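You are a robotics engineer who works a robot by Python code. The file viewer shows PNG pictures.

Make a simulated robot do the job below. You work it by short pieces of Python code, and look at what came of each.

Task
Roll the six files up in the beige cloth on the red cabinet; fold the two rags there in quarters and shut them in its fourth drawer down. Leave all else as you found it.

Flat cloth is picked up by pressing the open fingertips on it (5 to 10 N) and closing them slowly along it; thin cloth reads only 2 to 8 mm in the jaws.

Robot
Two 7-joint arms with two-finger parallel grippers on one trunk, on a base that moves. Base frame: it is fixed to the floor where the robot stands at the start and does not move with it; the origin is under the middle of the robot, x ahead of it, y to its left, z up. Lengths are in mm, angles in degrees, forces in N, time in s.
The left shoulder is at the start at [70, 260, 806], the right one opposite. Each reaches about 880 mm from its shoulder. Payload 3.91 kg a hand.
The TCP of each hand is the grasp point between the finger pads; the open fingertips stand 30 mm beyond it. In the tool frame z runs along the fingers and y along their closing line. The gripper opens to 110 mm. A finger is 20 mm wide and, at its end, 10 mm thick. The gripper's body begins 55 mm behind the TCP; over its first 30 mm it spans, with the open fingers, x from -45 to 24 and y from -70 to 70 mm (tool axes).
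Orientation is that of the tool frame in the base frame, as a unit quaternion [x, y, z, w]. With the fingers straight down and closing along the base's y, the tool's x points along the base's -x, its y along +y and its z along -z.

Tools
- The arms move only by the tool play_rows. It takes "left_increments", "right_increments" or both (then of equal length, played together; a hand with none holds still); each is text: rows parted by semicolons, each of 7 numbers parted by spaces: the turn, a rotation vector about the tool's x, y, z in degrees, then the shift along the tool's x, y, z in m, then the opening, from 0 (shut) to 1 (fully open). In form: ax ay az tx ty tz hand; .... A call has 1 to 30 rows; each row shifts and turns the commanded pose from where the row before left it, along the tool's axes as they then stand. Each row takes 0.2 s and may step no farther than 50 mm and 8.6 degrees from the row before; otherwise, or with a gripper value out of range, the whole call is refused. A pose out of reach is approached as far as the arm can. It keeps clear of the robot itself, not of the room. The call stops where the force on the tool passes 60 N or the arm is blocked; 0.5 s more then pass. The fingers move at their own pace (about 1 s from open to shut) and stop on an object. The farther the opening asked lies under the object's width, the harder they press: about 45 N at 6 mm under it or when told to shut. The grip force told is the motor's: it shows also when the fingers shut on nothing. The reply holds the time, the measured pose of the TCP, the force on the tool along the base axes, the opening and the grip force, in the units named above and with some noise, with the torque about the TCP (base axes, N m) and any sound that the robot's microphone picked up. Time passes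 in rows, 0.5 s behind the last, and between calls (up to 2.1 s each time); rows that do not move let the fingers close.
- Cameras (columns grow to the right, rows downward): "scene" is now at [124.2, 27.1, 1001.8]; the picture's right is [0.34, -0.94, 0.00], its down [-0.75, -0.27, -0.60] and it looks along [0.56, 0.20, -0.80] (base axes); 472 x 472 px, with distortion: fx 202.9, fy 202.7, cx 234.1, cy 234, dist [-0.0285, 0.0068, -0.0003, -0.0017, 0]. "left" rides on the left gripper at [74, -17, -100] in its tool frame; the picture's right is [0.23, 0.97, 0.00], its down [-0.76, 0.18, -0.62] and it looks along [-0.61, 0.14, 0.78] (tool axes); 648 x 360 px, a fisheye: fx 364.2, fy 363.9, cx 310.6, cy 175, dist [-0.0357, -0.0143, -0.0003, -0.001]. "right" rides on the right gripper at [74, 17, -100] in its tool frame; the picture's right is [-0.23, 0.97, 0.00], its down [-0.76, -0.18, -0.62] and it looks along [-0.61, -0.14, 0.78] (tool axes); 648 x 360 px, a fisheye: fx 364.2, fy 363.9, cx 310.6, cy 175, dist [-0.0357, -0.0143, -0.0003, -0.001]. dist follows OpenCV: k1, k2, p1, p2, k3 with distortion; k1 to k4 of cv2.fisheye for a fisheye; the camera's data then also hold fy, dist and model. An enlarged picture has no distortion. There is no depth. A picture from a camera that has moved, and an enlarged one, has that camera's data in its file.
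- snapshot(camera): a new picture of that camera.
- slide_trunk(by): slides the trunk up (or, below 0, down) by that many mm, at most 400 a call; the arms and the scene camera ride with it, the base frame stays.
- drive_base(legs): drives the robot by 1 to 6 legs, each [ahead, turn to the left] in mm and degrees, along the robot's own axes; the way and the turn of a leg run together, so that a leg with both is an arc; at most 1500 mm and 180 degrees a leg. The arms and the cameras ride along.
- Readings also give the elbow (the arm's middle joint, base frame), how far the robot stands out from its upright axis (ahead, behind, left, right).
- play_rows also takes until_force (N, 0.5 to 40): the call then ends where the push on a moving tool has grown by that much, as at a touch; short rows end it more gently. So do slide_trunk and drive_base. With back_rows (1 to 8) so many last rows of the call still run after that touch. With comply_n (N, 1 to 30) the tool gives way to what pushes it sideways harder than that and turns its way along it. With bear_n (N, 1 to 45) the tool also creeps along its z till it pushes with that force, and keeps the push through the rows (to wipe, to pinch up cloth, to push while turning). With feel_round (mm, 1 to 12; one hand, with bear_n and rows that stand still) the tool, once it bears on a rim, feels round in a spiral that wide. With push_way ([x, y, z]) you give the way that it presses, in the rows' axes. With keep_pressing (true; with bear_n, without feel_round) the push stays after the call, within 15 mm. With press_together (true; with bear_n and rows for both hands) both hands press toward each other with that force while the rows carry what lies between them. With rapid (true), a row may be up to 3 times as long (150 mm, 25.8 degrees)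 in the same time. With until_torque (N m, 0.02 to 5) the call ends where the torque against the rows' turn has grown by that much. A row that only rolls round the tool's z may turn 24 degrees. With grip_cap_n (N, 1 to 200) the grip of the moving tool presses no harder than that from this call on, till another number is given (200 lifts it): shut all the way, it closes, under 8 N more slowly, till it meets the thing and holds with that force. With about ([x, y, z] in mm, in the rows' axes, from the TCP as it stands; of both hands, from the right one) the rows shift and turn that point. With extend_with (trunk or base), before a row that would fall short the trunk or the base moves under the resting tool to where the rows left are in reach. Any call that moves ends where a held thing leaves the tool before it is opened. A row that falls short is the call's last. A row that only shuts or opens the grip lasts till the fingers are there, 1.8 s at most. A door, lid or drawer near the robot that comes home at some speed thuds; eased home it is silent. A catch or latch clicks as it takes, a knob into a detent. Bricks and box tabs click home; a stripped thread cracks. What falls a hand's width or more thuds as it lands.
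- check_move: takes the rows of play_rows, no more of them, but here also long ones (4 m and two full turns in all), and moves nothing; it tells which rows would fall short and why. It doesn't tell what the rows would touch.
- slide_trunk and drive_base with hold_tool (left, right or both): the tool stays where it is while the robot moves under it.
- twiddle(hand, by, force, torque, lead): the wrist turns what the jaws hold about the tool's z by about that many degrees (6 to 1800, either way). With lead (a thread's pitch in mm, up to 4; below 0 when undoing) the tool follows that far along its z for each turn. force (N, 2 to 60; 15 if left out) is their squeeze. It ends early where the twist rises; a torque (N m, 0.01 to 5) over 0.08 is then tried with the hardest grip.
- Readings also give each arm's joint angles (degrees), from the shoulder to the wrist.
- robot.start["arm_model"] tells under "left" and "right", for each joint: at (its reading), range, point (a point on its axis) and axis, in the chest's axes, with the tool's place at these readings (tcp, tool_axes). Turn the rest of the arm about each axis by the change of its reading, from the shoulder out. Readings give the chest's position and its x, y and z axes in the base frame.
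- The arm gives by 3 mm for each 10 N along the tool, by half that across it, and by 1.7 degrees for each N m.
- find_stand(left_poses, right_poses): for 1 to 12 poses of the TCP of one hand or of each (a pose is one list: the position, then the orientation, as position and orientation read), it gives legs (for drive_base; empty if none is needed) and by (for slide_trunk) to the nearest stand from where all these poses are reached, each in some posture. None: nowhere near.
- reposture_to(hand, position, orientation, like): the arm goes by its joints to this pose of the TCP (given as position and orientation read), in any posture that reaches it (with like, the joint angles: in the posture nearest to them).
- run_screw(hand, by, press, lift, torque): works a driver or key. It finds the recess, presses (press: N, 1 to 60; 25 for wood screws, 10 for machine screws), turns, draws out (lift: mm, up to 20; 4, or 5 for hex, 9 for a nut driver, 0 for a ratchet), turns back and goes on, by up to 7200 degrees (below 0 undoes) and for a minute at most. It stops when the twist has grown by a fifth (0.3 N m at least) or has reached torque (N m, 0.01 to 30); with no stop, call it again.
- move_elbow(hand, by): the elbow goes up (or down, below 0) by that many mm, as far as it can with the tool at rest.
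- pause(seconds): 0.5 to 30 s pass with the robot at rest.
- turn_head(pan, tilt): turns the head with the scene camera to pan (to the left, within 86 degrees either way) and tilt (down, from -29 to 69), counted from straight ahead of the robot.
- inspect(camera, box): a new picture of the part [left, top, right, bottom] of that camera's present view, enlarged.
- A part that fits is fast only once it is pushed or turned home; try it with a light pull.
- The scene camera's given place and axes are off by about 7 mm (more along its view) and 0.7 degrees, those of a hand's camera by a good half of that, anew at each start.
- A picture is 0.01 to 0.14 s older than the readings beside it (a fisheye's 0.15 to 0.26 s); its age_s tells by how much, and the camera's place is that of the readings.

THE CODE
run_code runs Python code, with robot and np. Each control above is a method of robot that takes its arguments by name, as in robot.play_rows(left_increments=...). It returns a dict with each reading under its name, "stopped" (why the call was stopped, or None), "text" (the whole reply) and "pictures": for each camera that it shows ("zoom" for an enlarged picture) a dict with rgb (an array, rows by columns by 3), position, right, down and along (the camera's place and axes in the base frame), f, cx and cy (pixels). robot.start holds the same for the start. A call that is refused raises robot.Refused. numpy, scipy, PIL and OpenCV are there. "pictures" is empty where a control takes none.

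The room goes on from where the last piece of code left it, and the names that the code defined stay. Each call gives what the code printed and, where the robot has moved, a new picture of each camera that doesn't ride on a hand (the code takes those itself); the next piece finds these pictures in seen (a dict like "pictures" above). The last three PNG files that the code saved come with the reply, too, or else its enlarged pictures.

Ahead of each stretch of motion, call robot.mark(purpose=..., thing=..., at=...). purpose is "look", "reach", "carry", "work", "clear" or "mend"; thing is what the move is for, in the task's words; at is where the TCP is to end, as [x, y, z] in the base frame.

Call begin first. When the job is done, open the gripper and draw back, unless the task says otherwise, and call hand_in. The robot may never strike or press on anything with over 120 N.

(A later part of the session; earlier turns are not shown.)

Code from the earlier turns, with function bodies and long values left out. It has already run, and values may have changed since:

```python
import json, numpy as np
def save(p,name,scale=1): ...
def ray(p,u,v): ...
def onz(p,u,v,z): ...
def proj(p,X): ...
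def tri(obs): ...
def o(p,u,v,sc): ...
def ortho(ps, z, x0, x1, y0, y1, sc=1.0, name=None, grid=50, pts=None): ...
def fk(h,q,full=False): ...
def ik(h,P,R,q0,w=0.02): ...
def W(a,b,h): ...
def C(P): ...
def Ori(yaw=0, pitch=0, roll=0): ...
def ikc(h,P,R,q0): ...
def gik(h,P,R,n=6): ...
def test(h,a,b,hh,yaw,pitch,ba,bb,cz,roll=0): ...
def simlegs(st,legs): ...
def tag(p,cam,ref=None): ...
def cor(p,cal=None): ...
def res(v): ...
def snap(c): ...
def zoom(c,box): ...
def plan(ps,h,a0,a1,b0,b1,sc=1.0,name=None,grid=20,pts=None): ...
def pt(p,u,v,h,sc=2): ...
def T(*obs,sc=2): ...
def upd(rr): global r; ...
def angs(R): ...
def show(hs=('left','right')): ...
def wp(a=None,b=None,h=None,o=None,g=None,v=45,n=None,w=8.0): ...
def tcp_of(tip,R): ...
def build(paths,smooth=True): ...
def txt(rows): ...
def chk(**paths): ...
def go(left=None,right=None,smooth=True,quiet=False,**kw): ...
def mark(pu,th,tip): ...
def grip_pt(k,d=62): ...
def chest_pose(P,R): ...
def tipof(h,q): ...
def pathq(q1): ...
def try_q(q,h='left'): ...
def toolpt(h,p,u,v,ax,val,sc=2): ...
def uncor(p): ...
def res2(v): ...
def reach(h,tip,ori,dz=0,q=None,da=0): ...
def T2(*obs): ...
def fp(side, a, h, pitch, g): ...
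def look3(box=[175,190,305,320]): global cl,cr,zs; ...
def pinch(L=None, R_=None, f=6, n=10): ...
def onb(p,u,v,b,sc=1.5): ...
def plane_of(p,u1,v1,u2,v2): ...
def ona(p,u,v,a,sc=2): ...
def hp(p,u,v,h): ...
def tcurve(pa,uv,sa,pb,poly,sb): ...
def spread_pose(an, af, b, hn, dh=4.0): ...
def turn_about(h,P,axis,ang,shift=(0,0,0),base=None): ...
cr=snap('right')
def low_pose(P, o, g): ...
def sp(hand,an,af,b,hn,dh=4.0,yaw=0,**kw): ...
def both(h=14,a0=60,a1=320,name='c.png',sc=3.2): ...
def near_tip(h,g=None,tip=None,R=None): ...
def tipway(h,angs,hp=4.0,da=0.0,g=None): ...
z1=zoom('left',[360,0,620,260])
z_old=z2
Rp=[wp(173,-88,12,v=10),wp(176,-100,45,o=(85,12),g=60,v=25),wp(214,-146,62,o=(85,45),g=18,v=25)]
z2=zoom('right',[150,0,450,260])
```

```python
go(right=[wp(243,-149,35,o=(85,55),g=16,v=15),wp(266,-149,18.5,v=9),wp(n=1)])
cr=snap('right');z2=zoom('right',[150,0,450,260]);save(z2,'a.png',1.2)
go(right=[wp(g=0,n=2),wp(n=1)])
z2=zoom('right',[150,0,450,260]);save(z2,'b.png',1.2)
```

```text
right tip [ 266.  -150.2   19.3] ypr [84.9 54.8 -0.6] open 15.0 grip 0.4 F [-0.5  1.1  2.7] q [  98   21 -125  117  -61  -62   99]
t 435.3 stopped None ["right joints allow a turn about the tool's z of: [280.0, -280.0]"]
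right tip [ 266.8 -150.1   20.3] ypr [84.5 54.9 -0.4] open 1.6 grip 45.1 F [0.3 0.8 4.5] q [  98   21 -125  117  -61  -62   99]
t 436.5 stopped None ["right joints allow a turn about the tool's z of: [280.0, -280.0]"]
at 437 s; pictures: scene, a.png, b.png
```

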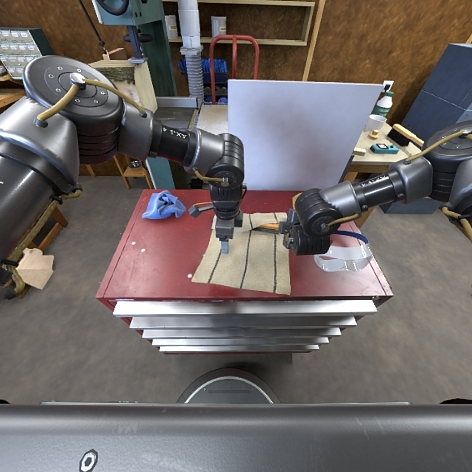

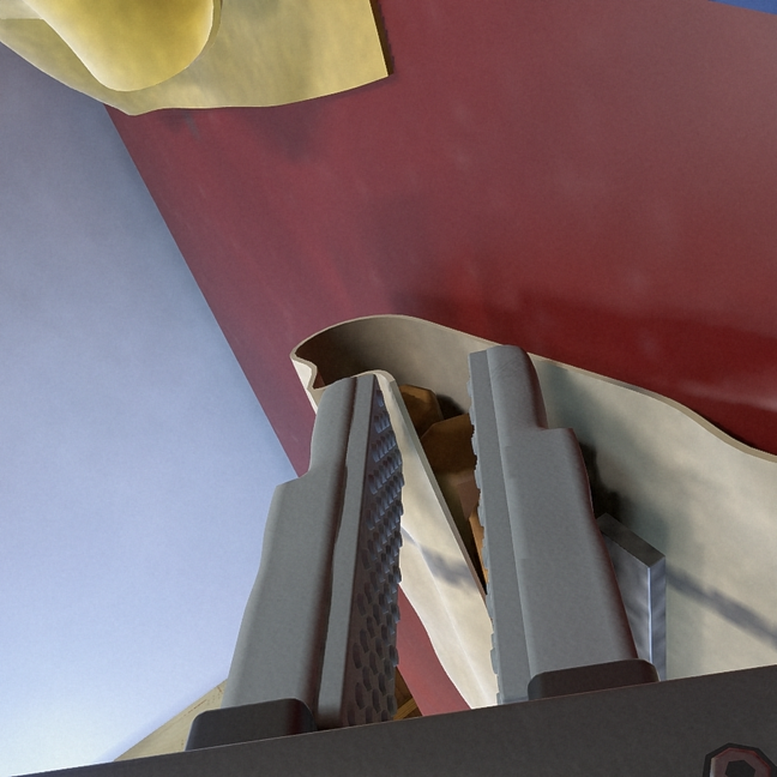

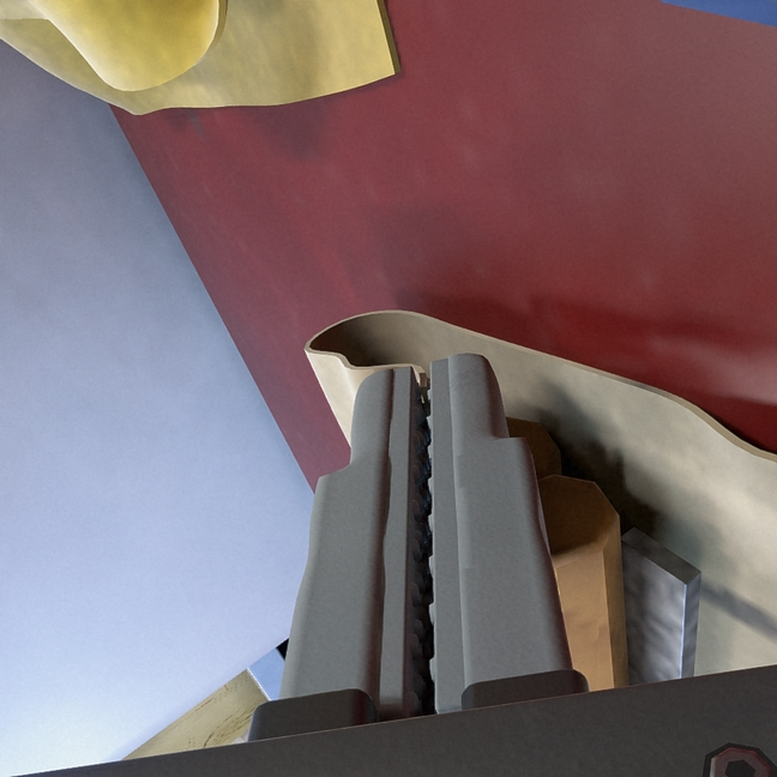

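```python
go(right=[wp(258,-151,30,v=10),wp(236,-150,28,v=10),wp(222,-149,16,v=10)])
look3([200,175,320,285])
z2=zoom('right',[150,0,450,260]);save(z2,'c.png',1.3)
```

```text
right tip [ 219.9 -148.4   16.4] ypr [84.4 54.2 -1.4] open 1.6 grip 44.7 F [ 1.3  1.7 10.3] q [ 100    9 -134  125  -82  -62  134]
t 438.5 stopped None ["right joints allow a turn about the tool's z of: [40.0, -310.0]"]
at 439 s; pictures: scene, a.png, b.png, c.png
```

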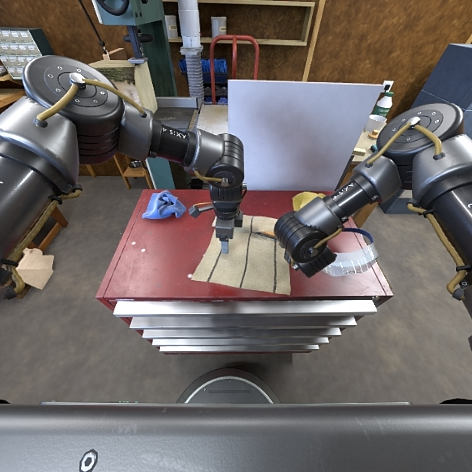

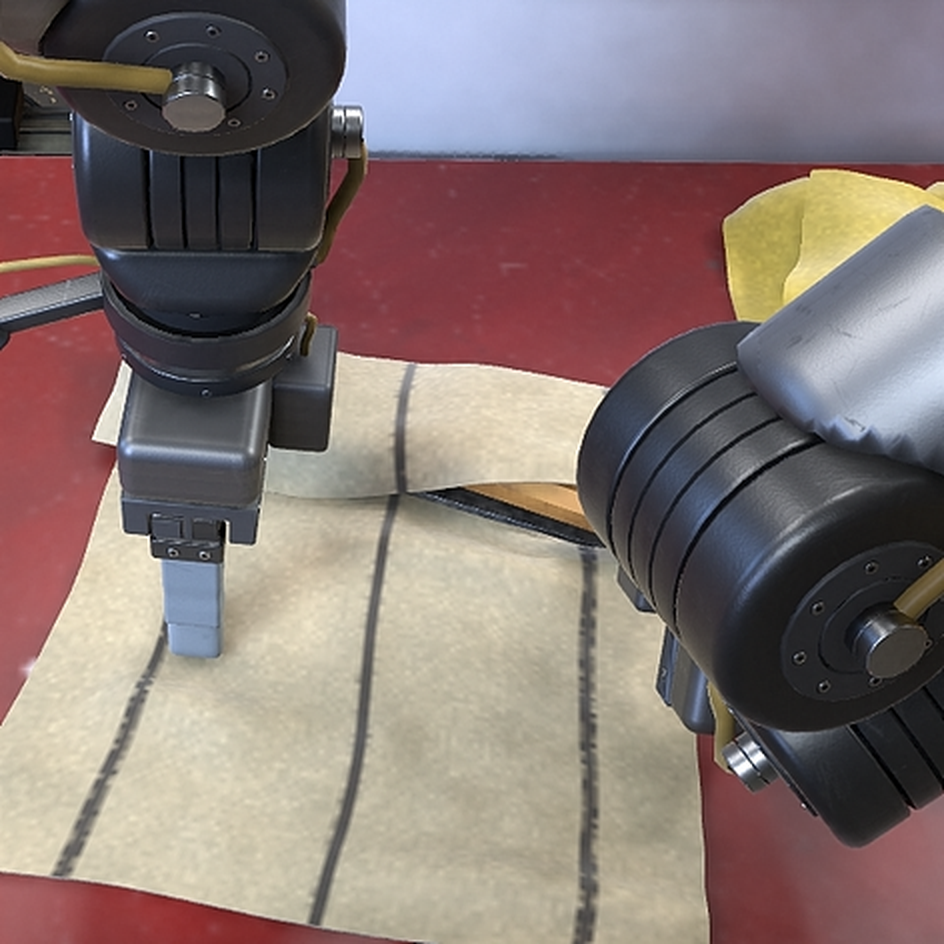

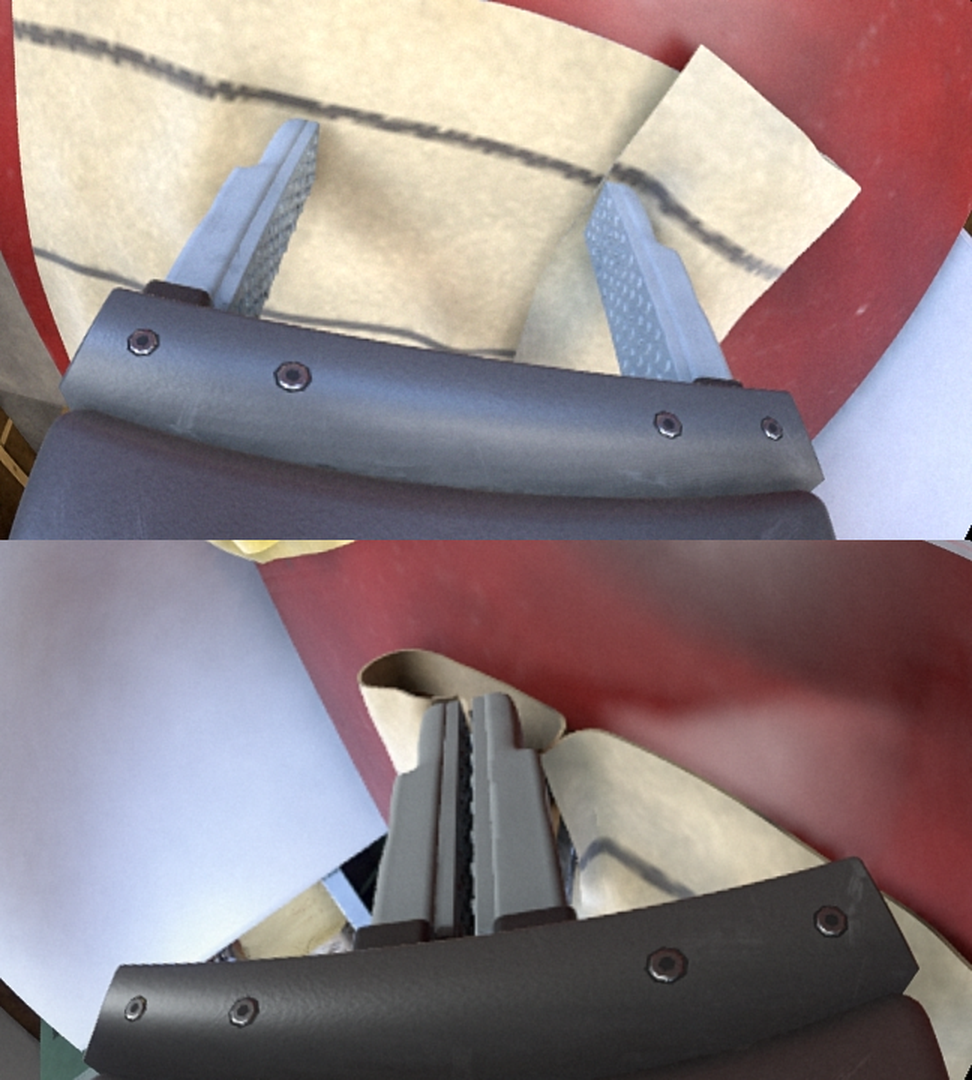

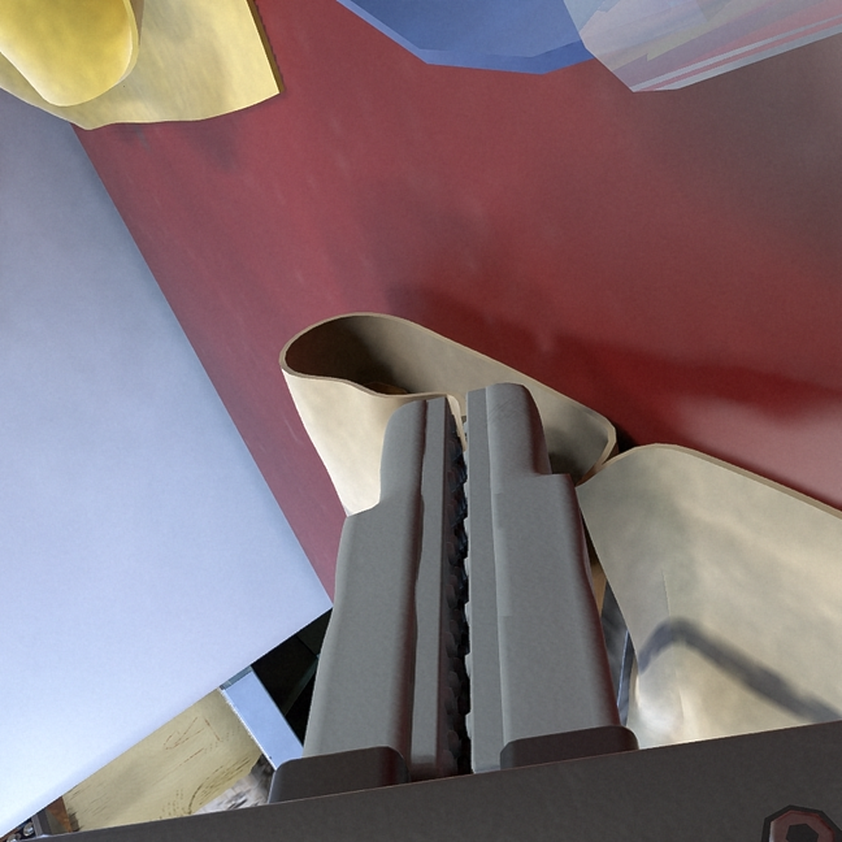

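```python
mark('mend','beige cloth: push the files back under the held flap',(165,-50,5))
Lp=[wp(186,47,14,v=10),wp(180,30,46,g=50,v=25),wp(160,-35,44,o=(-100,5),g=26,v=25)]
Rp=[wp(221,-150,24,o=(85,46),v=10),wp(221,-152,24,o=(85,38,8)),wp(221,-152,24,o=(85,32,12))]
chk(left=Lp,right=Rp)
go(left=Lp,right=Rp)
look3([200,185,320,295]);both(h=8,a0=100,a1=340)
```

```text
{'left': 7, 'right': 7}
every row is in reach
left tip [161.7 -35.9  37.9] ypr [-99.7   4.9  -0.3] open 26.4 grip 0.1 F [-0.  -0.1  0.2] q [ 108  -13 -116   83  -62   16   87]
right tip [ 221.8 -152.5   21.9] ypr [85.4 33.  13.4] open 1.6 grip 44.8 F [-0.7  0.8 -0.2] q [ 102   35 -120  121  -47  -33   85]
t 441.2 stopped None ["left joints allow a turn about the tool's z of: [120.0, -90.0]", "right joints allow a turn about the tool's z of: [90.0, -260.0]"]
at 441 s; pictures: scene, a.png, b.png, c.png
```

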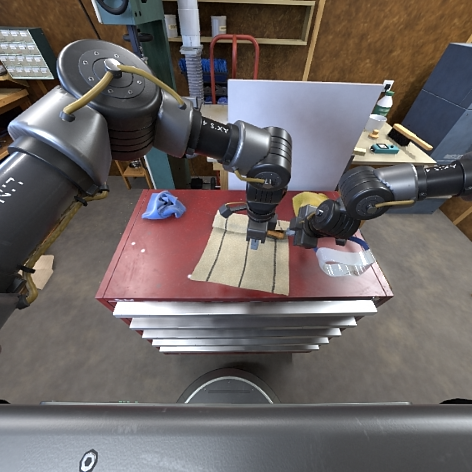

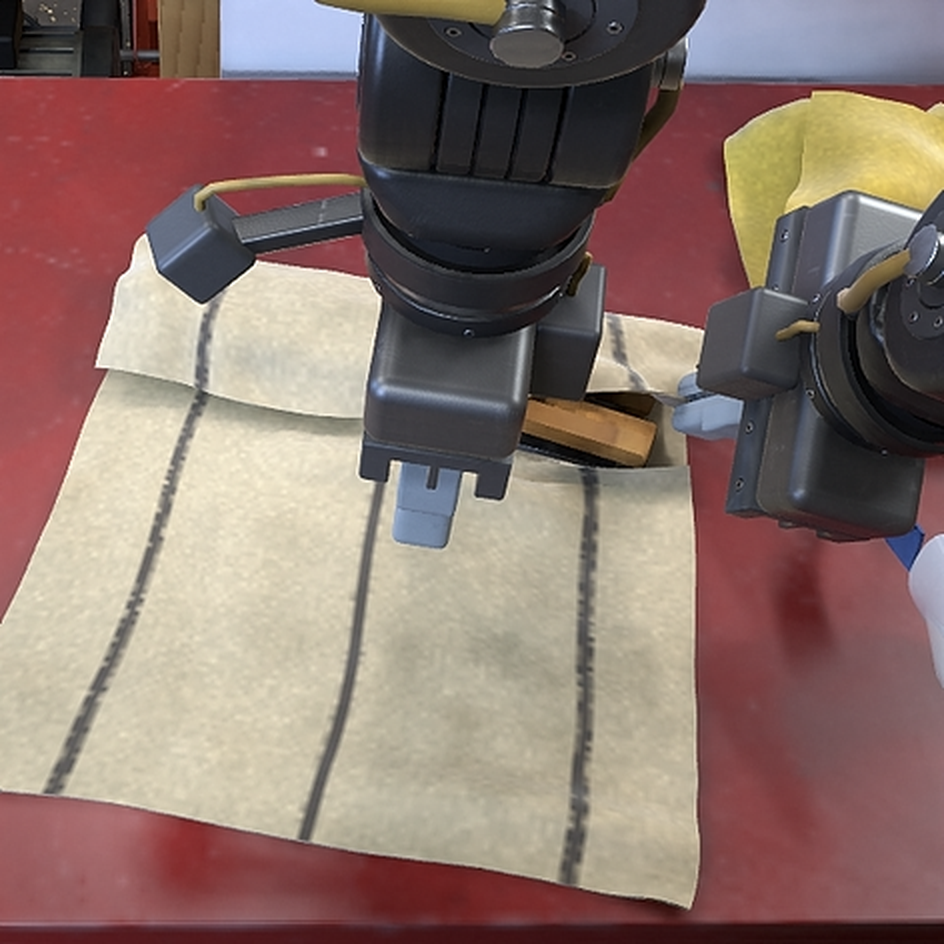

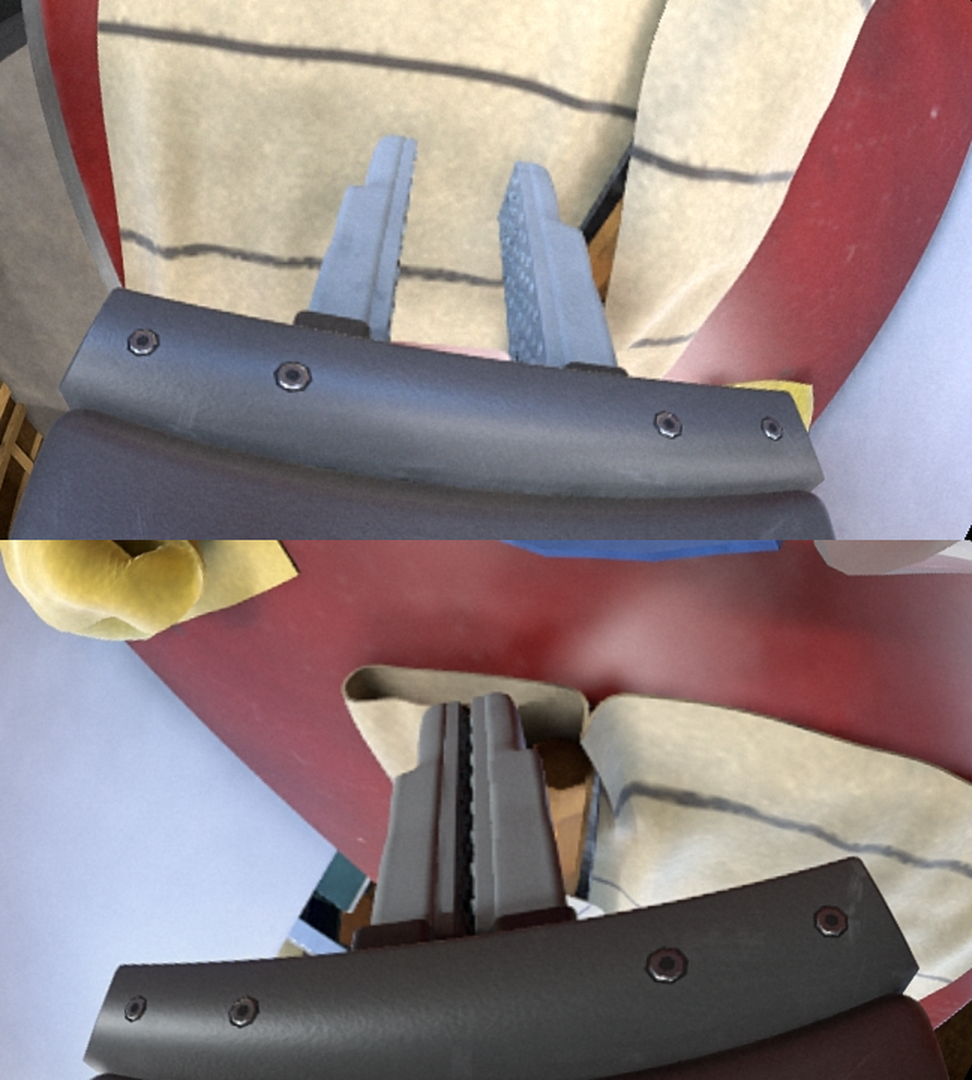

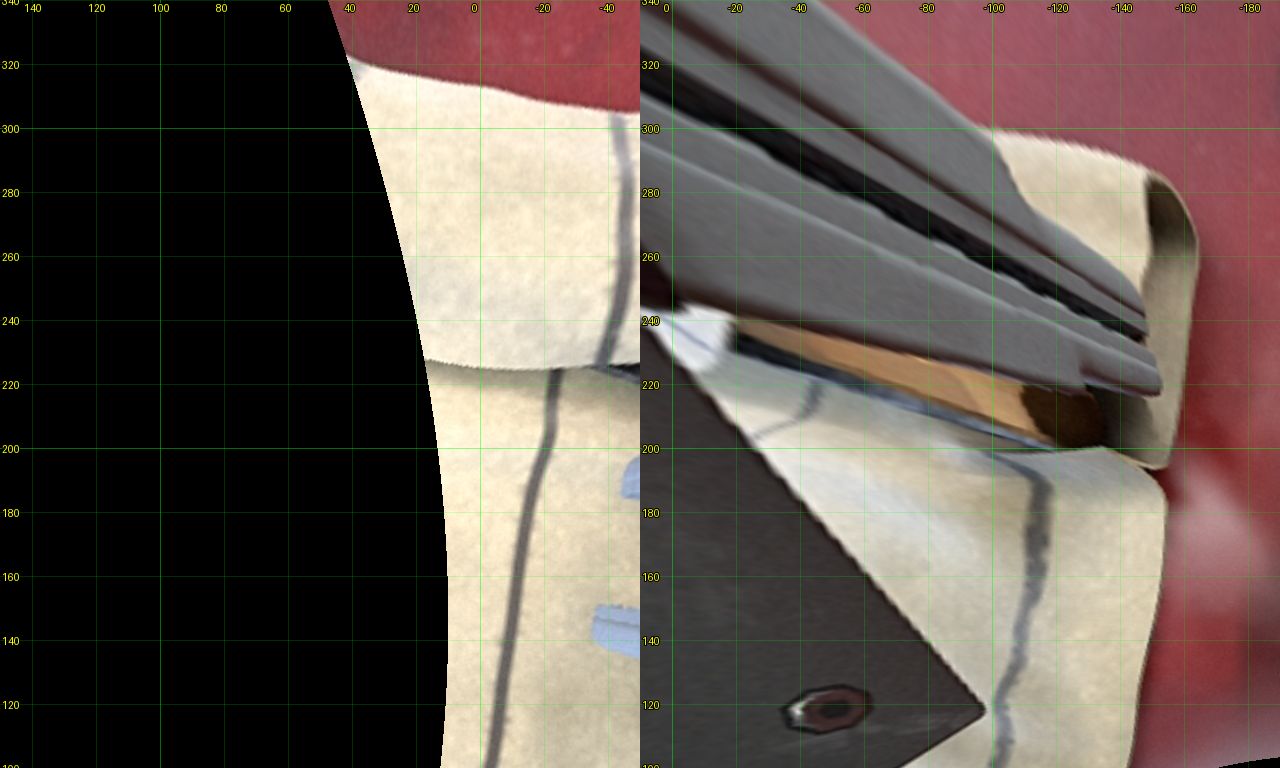

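```python
zs=zoom('scene',[180,190,310,305]);plan(zs,10,0,360,-200,170,2.6,'a.png')
```

```text
at 441 s; pictures: a.png
```

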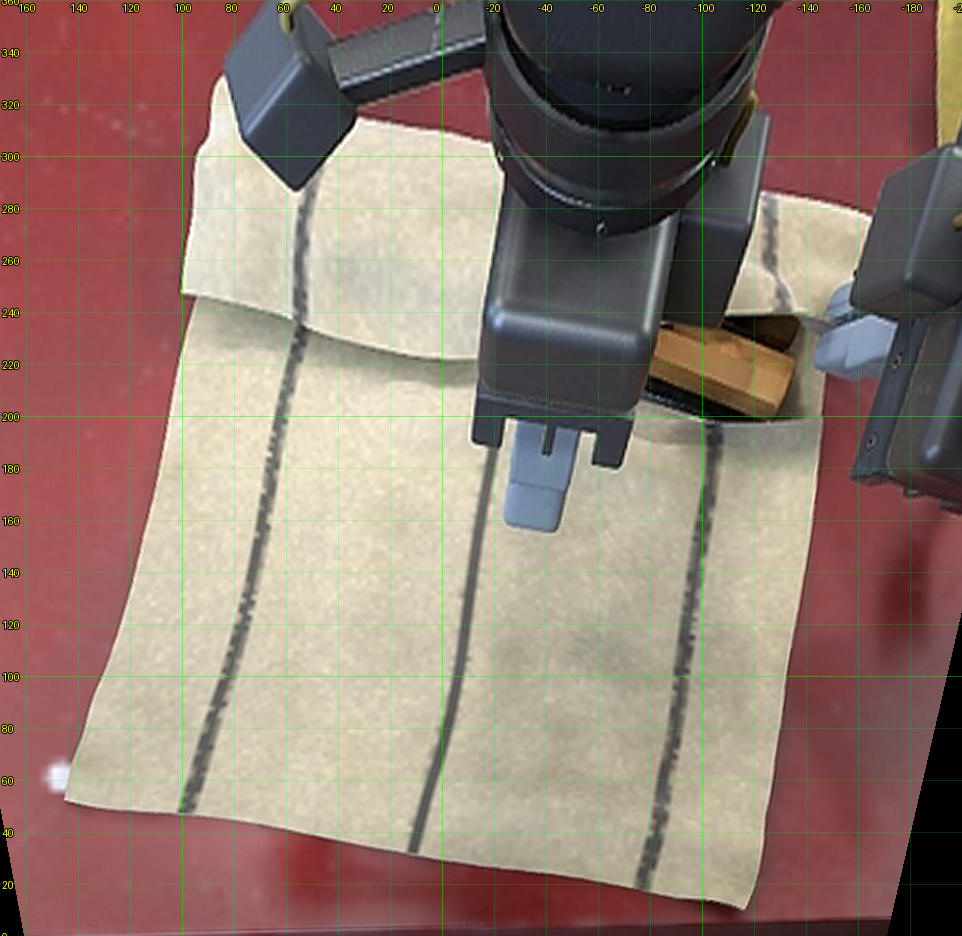

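```python
Lp=[sp('left',158,204,-70,24,dh=3,yaw=-12,v=20),sp('left',158,204,-72,4,dh=3,yaw=-12,v=9)]
chk(left=Lp)
go(left=Lp,quiet=True)
go(left=[wp(n=3),sp('left',158,232,-75,0.5,dh=4,yaw=-12,n=8),wp(n=1)],bear_n=7)
show(['right'])
look3([200,185,320,295])
```

```text
{'left': 6}
every row is in reach
left tip [193.4 -75.    3.7] ypr [-101.9    3.3   -0.1] open 54.2 grip 0.3 F [-1.9 -0.3  5.6] q [ 102  -22 -121   62  -62   23   75]
t 445.4 stopped None ["left joints allow a turn about the tool's z of: [250.0, -110.0]"]
right tip [ 221.3 -153.1   22.1] ypr [85.4 33.  13.4] open 1.6 grip 45.1 F [-0.5  0.9 -0.2] q [ 102   36 -120  121  -47  -33   85]
t 445.4 stopped None ["left joints allow a turn about the tool's z of: [250.0, -110.0]"]
at 445 s; pictures: scene, a.png, b.png
```

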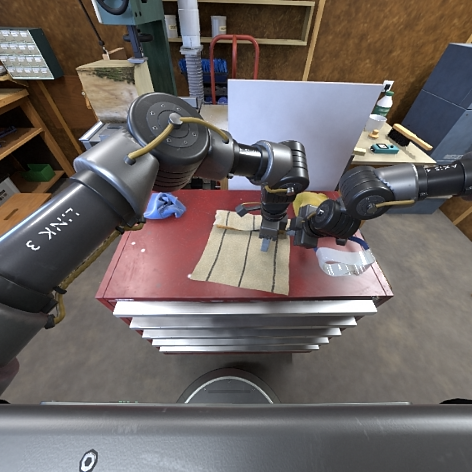

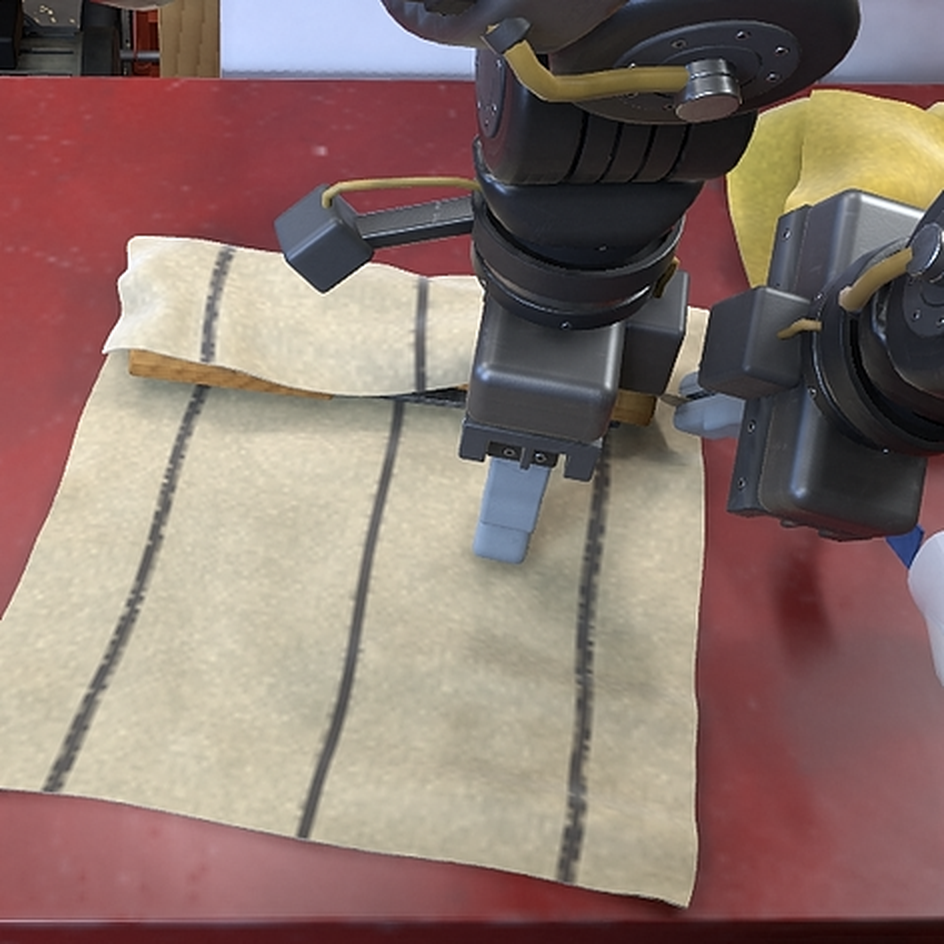

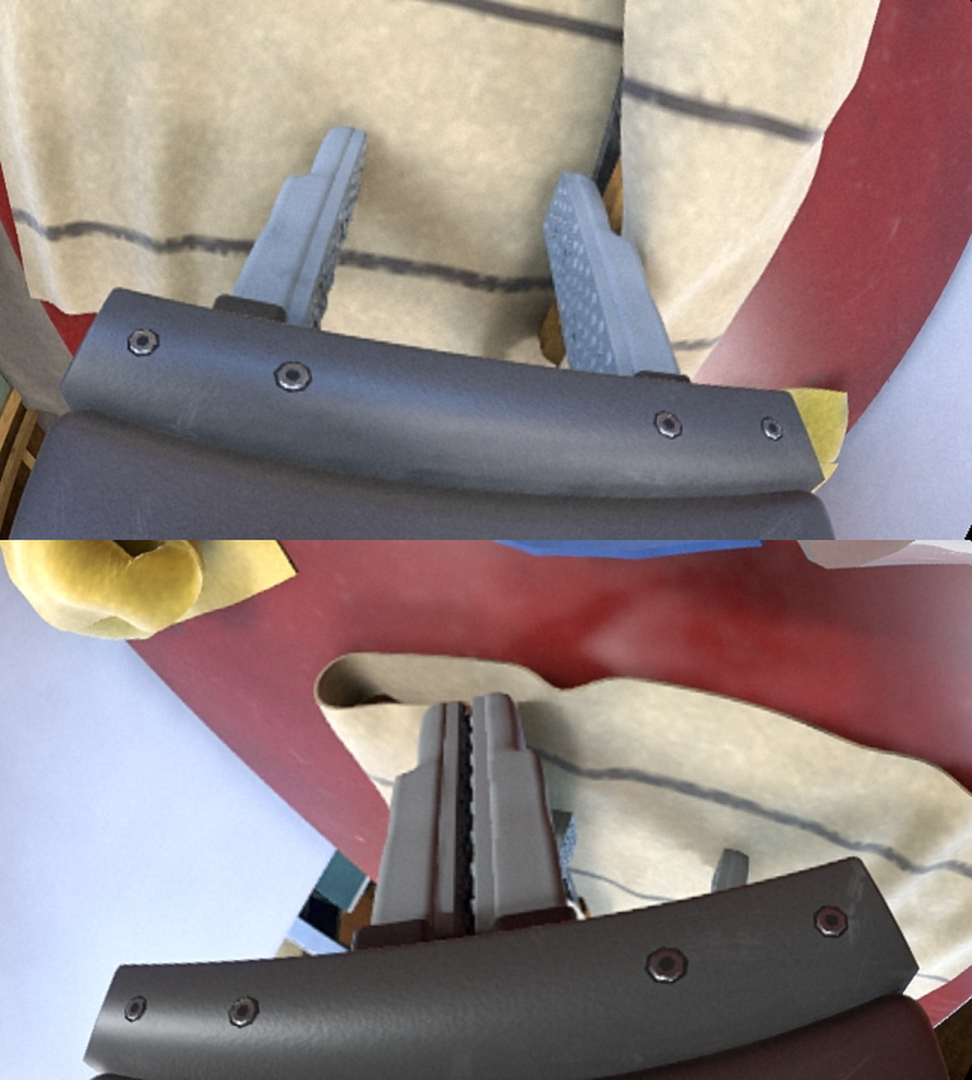

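```python
go(right=[wp(220,-152,14,v=8),wp(220,-152,15,g=12,n=2),wp(203,-158,40,g=20,v=14)],quiet=True)
mark('reach','beige cloth: near edge of the tail',(79,96,4))
YL,YR=-99,81
Lp=[wp(186,-73,14,v=10),wp(170,-45,46,g=44,v=30),wp(96,80,46,o=(YL,0),v=45),wp(80,97,26,v=25)]
Rp=[wp(195,-156,48,o=(84,28,10),g=30),wp(165,-145,54,o=(82,18,6),g=44),wp(70,-95,46,o=(YR,0),v=45),wp(52,-84,26,v=25)]
chk(left=Lp,right=Rp)
go(left=Lp,right=Rp)
look3([180,190,310,320]);both(h=1,a0=-20,a1=330)
```

```text
{'left': 10, 'right': 10}
every row is in reach
left tip [80.8 97.3 23.4] ypr [-99.    0.1   0.1] open 44.2 grip 0.1 F [-0.  -0.2  0.1] q [ 106    8 -112  116  -66    6   97]
right tip [ 51.8 -83.9  24.8] ypr [80.9  0.4 -0.3] open 44.4 grip 0.1 F [-0.7  0.7 -0.3] q [ 109   14 -115  127  -63    2  120]
t 455.7 stopped None ["left joints allow a turn about the tool's z of: [270.0, -70.0]", "right joints allow a turn about the tool's z of: [50.0, -290.0]"]
at 456 s; pictures: scene, a.png, b.png, c.png
```

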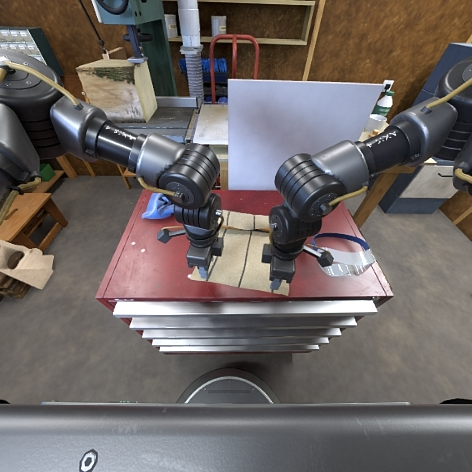

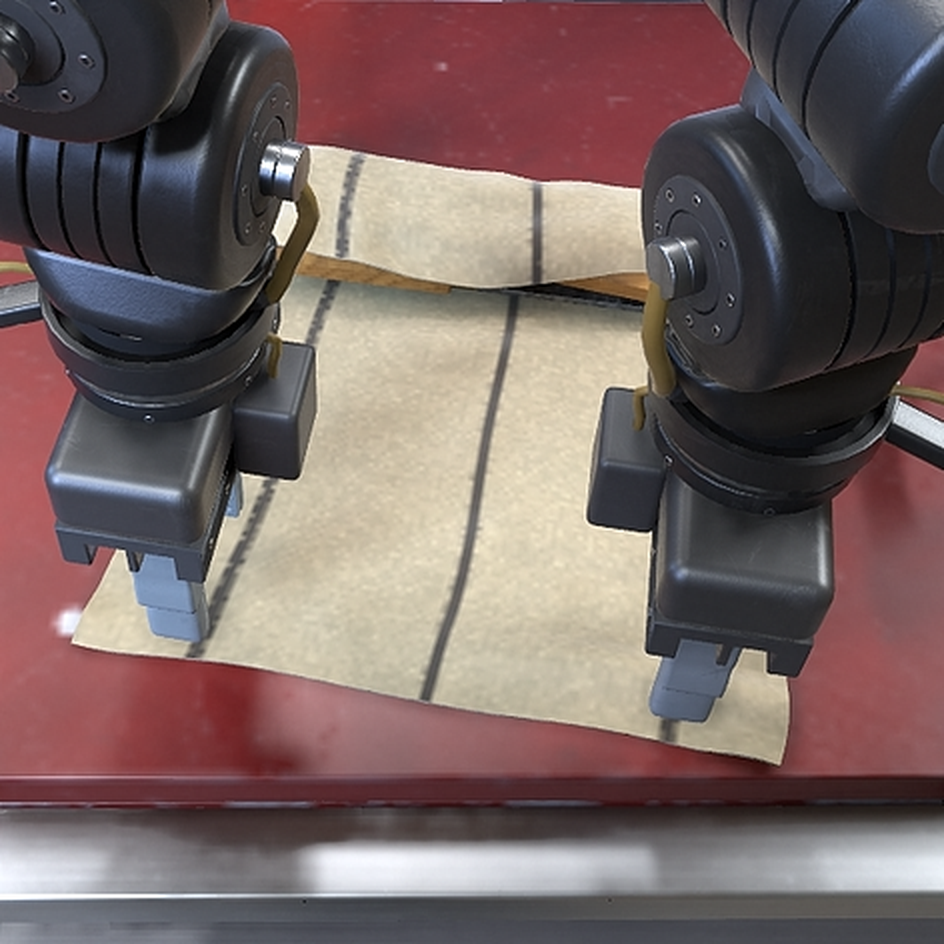

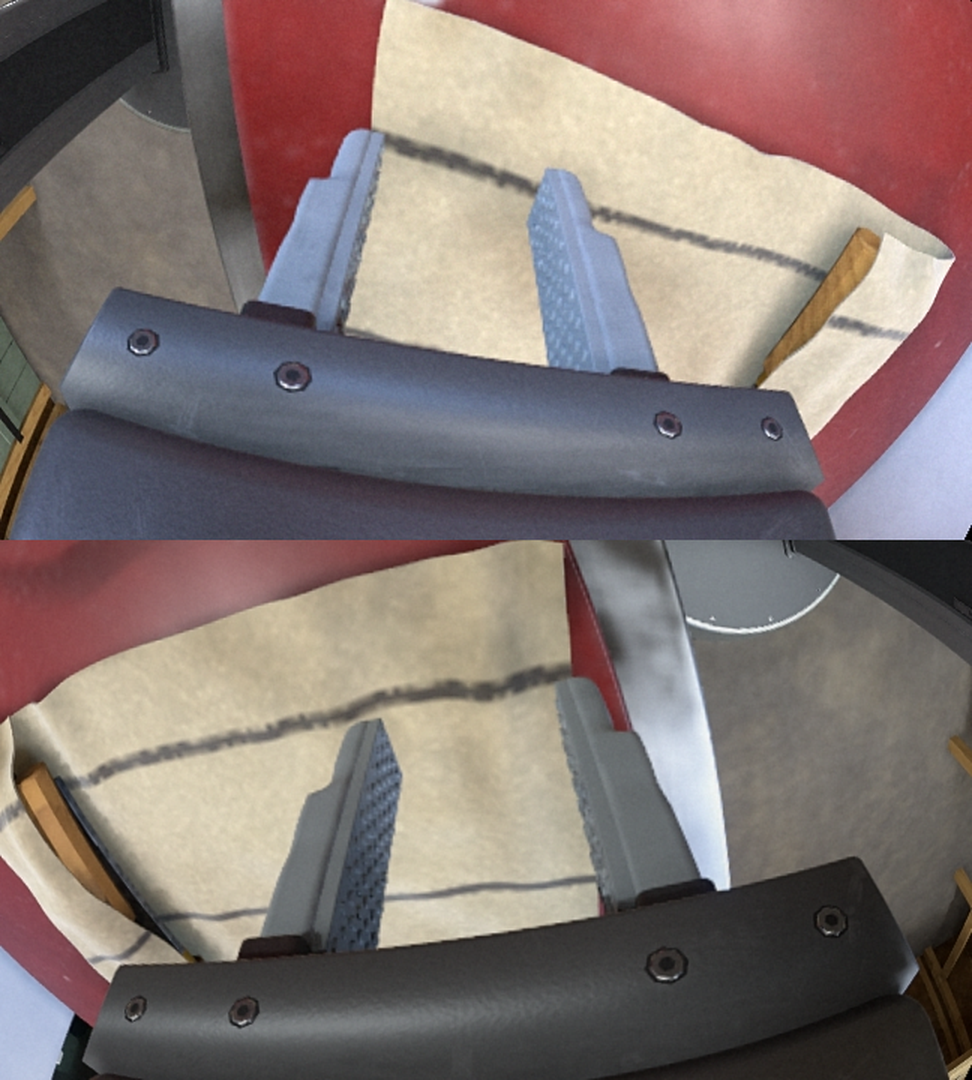

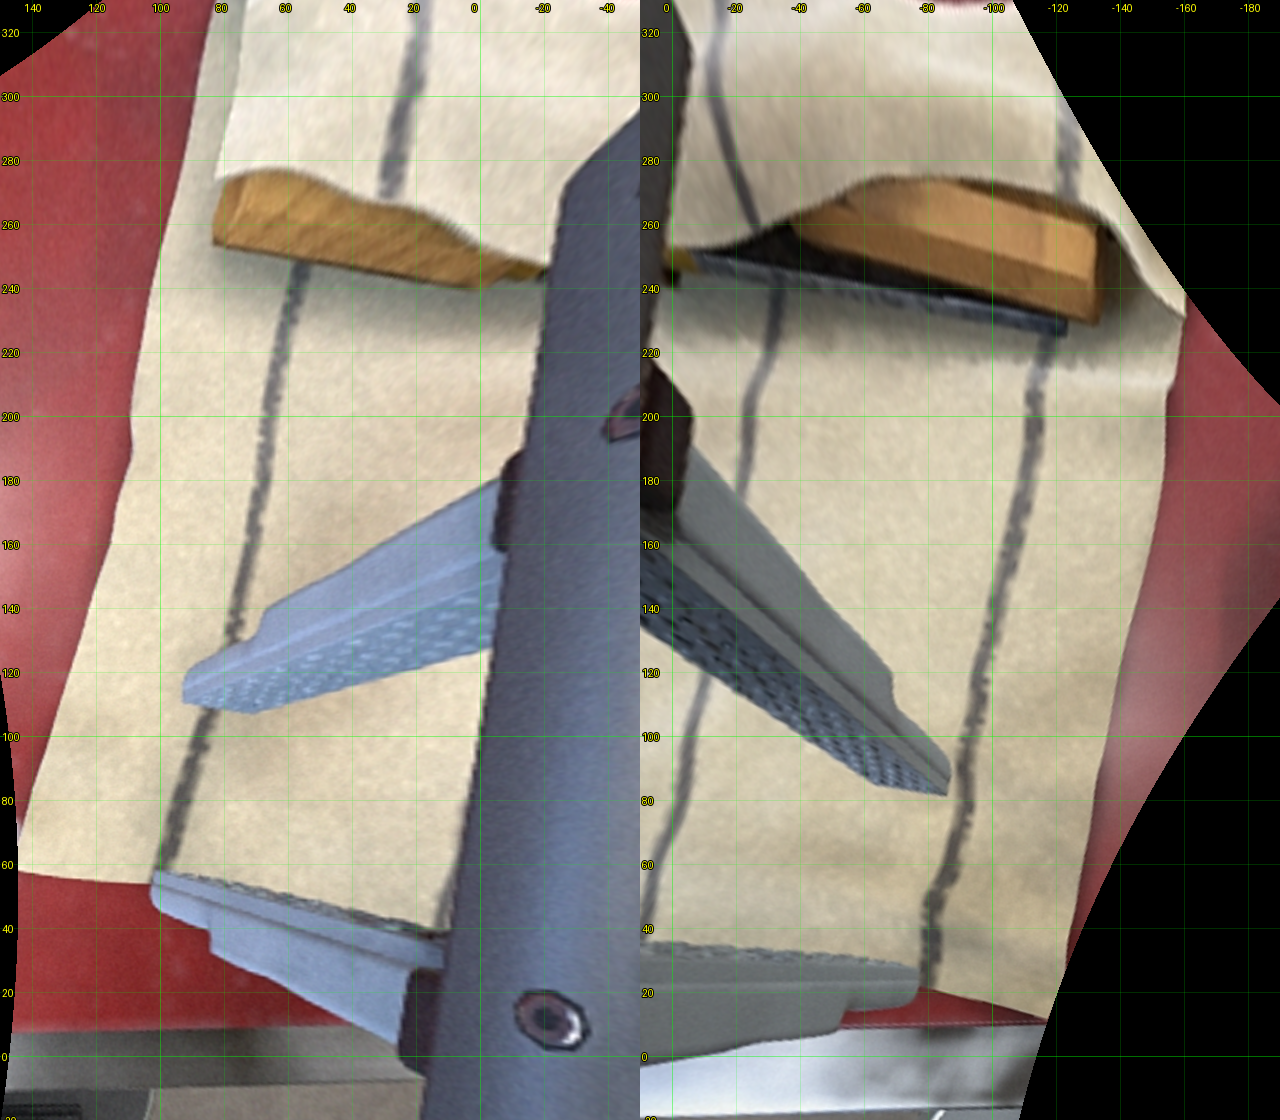

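```python
mark('work','beige cloth: pinch the near edge',(82,97,2))
pinch((82,97,3),(51,-84,3),f=6,n=10)
look3([180,190,310,320])
```

```text
left tip [82.  97.2  1.9] ypr [-99.1   0.2  -0. ] open 2.0 grip 45.1 F [ 0.9 -0.1  4.3] q [ 104    7 -114  114  -65    4   96]
right tip [ 50.5 -83.7   1.7] ypr [81.2 -0.2 -0.1] open 2.0 grip 44.5 F [-2.1  0.1  8.5] q [ 106   13 -117  126  -63    0  118]
t 462.8 stopped None ["left joints allow a turn about the tool's z of: [270.0, -80.0]", "right joints allow a turn about the tool's z of: [50.0, -290.0]"]
at 463 s; pictures: scene, a.png, b.png
```

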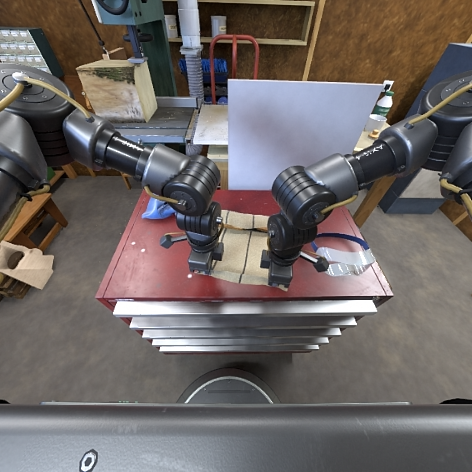

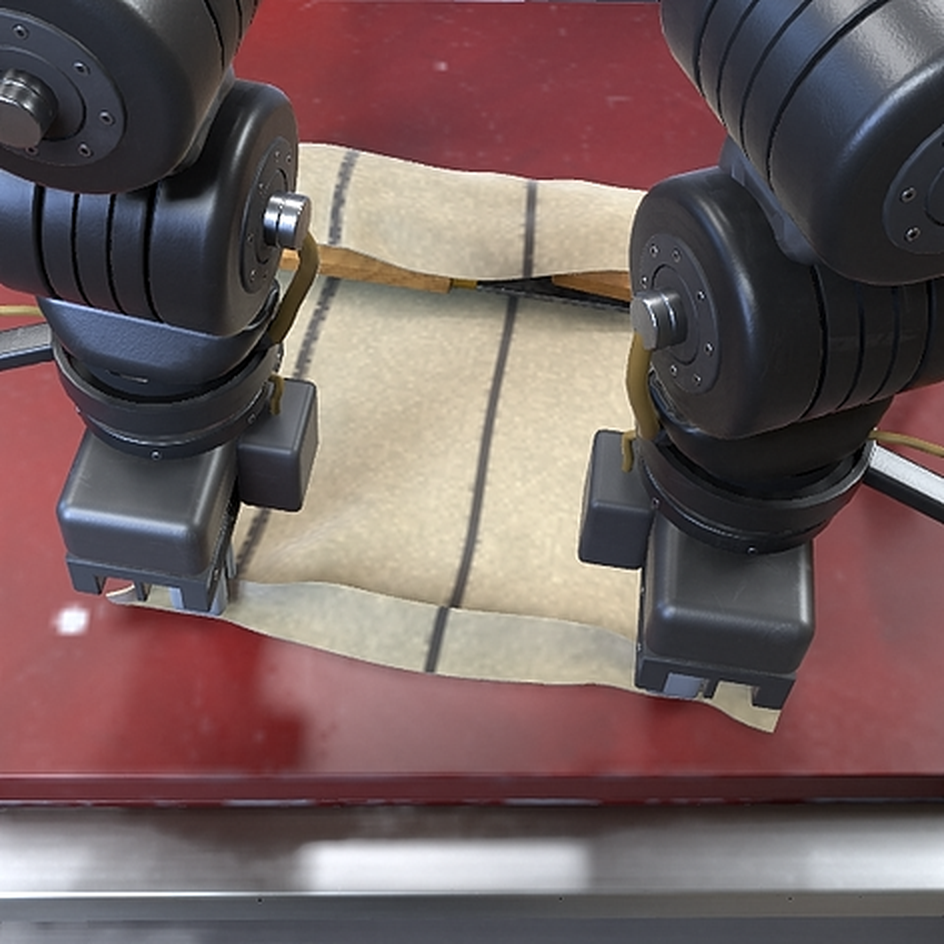

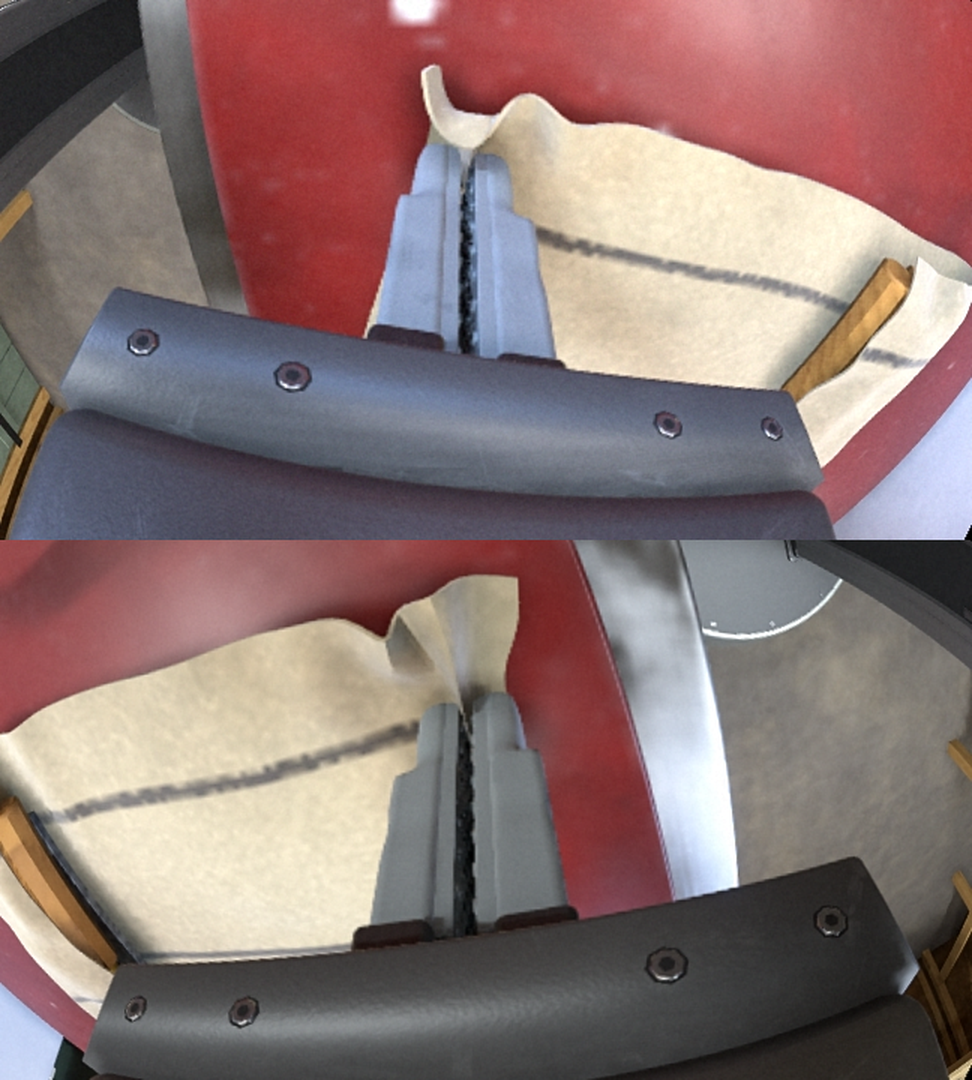

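```python
def invol(cA,Lt,phi,k=1.0,rr=13):
    p=np.radians(phi);T=np.array([cA-rr*np.sin(p),13-rr*np.cos(p)]);fr=(Lt-rr*p)*k
    return T+fr*np.array([-np.cos(p),np.sin(p)])
def bL(a): return np.interp(a,[22,330],[107,64])
def bR(a): return np.interp(a,[-9,319],[-74,-115])
mark('work','beige cloth: wind the tail over the files',(328,64,8))
Lp=[wp(70,99,10,v=10),wp(24,107,20,v=12)];Rp=[wp(39,-82,10,v=10),wp(-7,-74,20,v=12)]
for phi,k,pi in ((25,.97,0),(50,.96,0),(75,.96,0),(100,.97,0)):
    a,h_=invol(202,177,phi,k);Lp.append(wp(a,bL(a),h_,o=(-99,pi),v=32))
    a,h_=invol(180,187,phi,k);Rp.append(wp(a,bR(a),h_,o=(81,pi),v=32))
print([np.round(w_['p']) for w_ in Lp]);chk(left=Lp,right=Rp)
go(left=Lp,right=Rp)
look3([170,150,320,320])
```

```text
[array([70, 99, 10]), array([ 24, 107,  20]), array([ 46., 104.,  71.]), array([ 90.,  98., 126.]), array([150.,  89., 158.]), array([215.,  80., 163.])]
{'left': 17, 'right': 17}
every row is in reach
left tip [214.9  79.6 160.3] ypr [-99.1   0.2  -0. ] open 2.0 grip 45.1 F [-0.2 -0.1 -0.1] q [ 119    1 -115   80  -71   33   68]
right tip [ 194.3 -100.3  170.6] ypr [80.9  0.1 -0.2] open 2.0 grip 45.1 F [-0.7  0.8 -0.3] q [ 123   14 -116   95  -70   30   88]
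t 466.8 stopped None ["left joints allow a turn about the tool's z of: [260.0, -100.0]", "right joints allow a turn about the tool's z of: [80.0, -270.0]"]
at 467 s; pictures: scene, a.png, b.png
```

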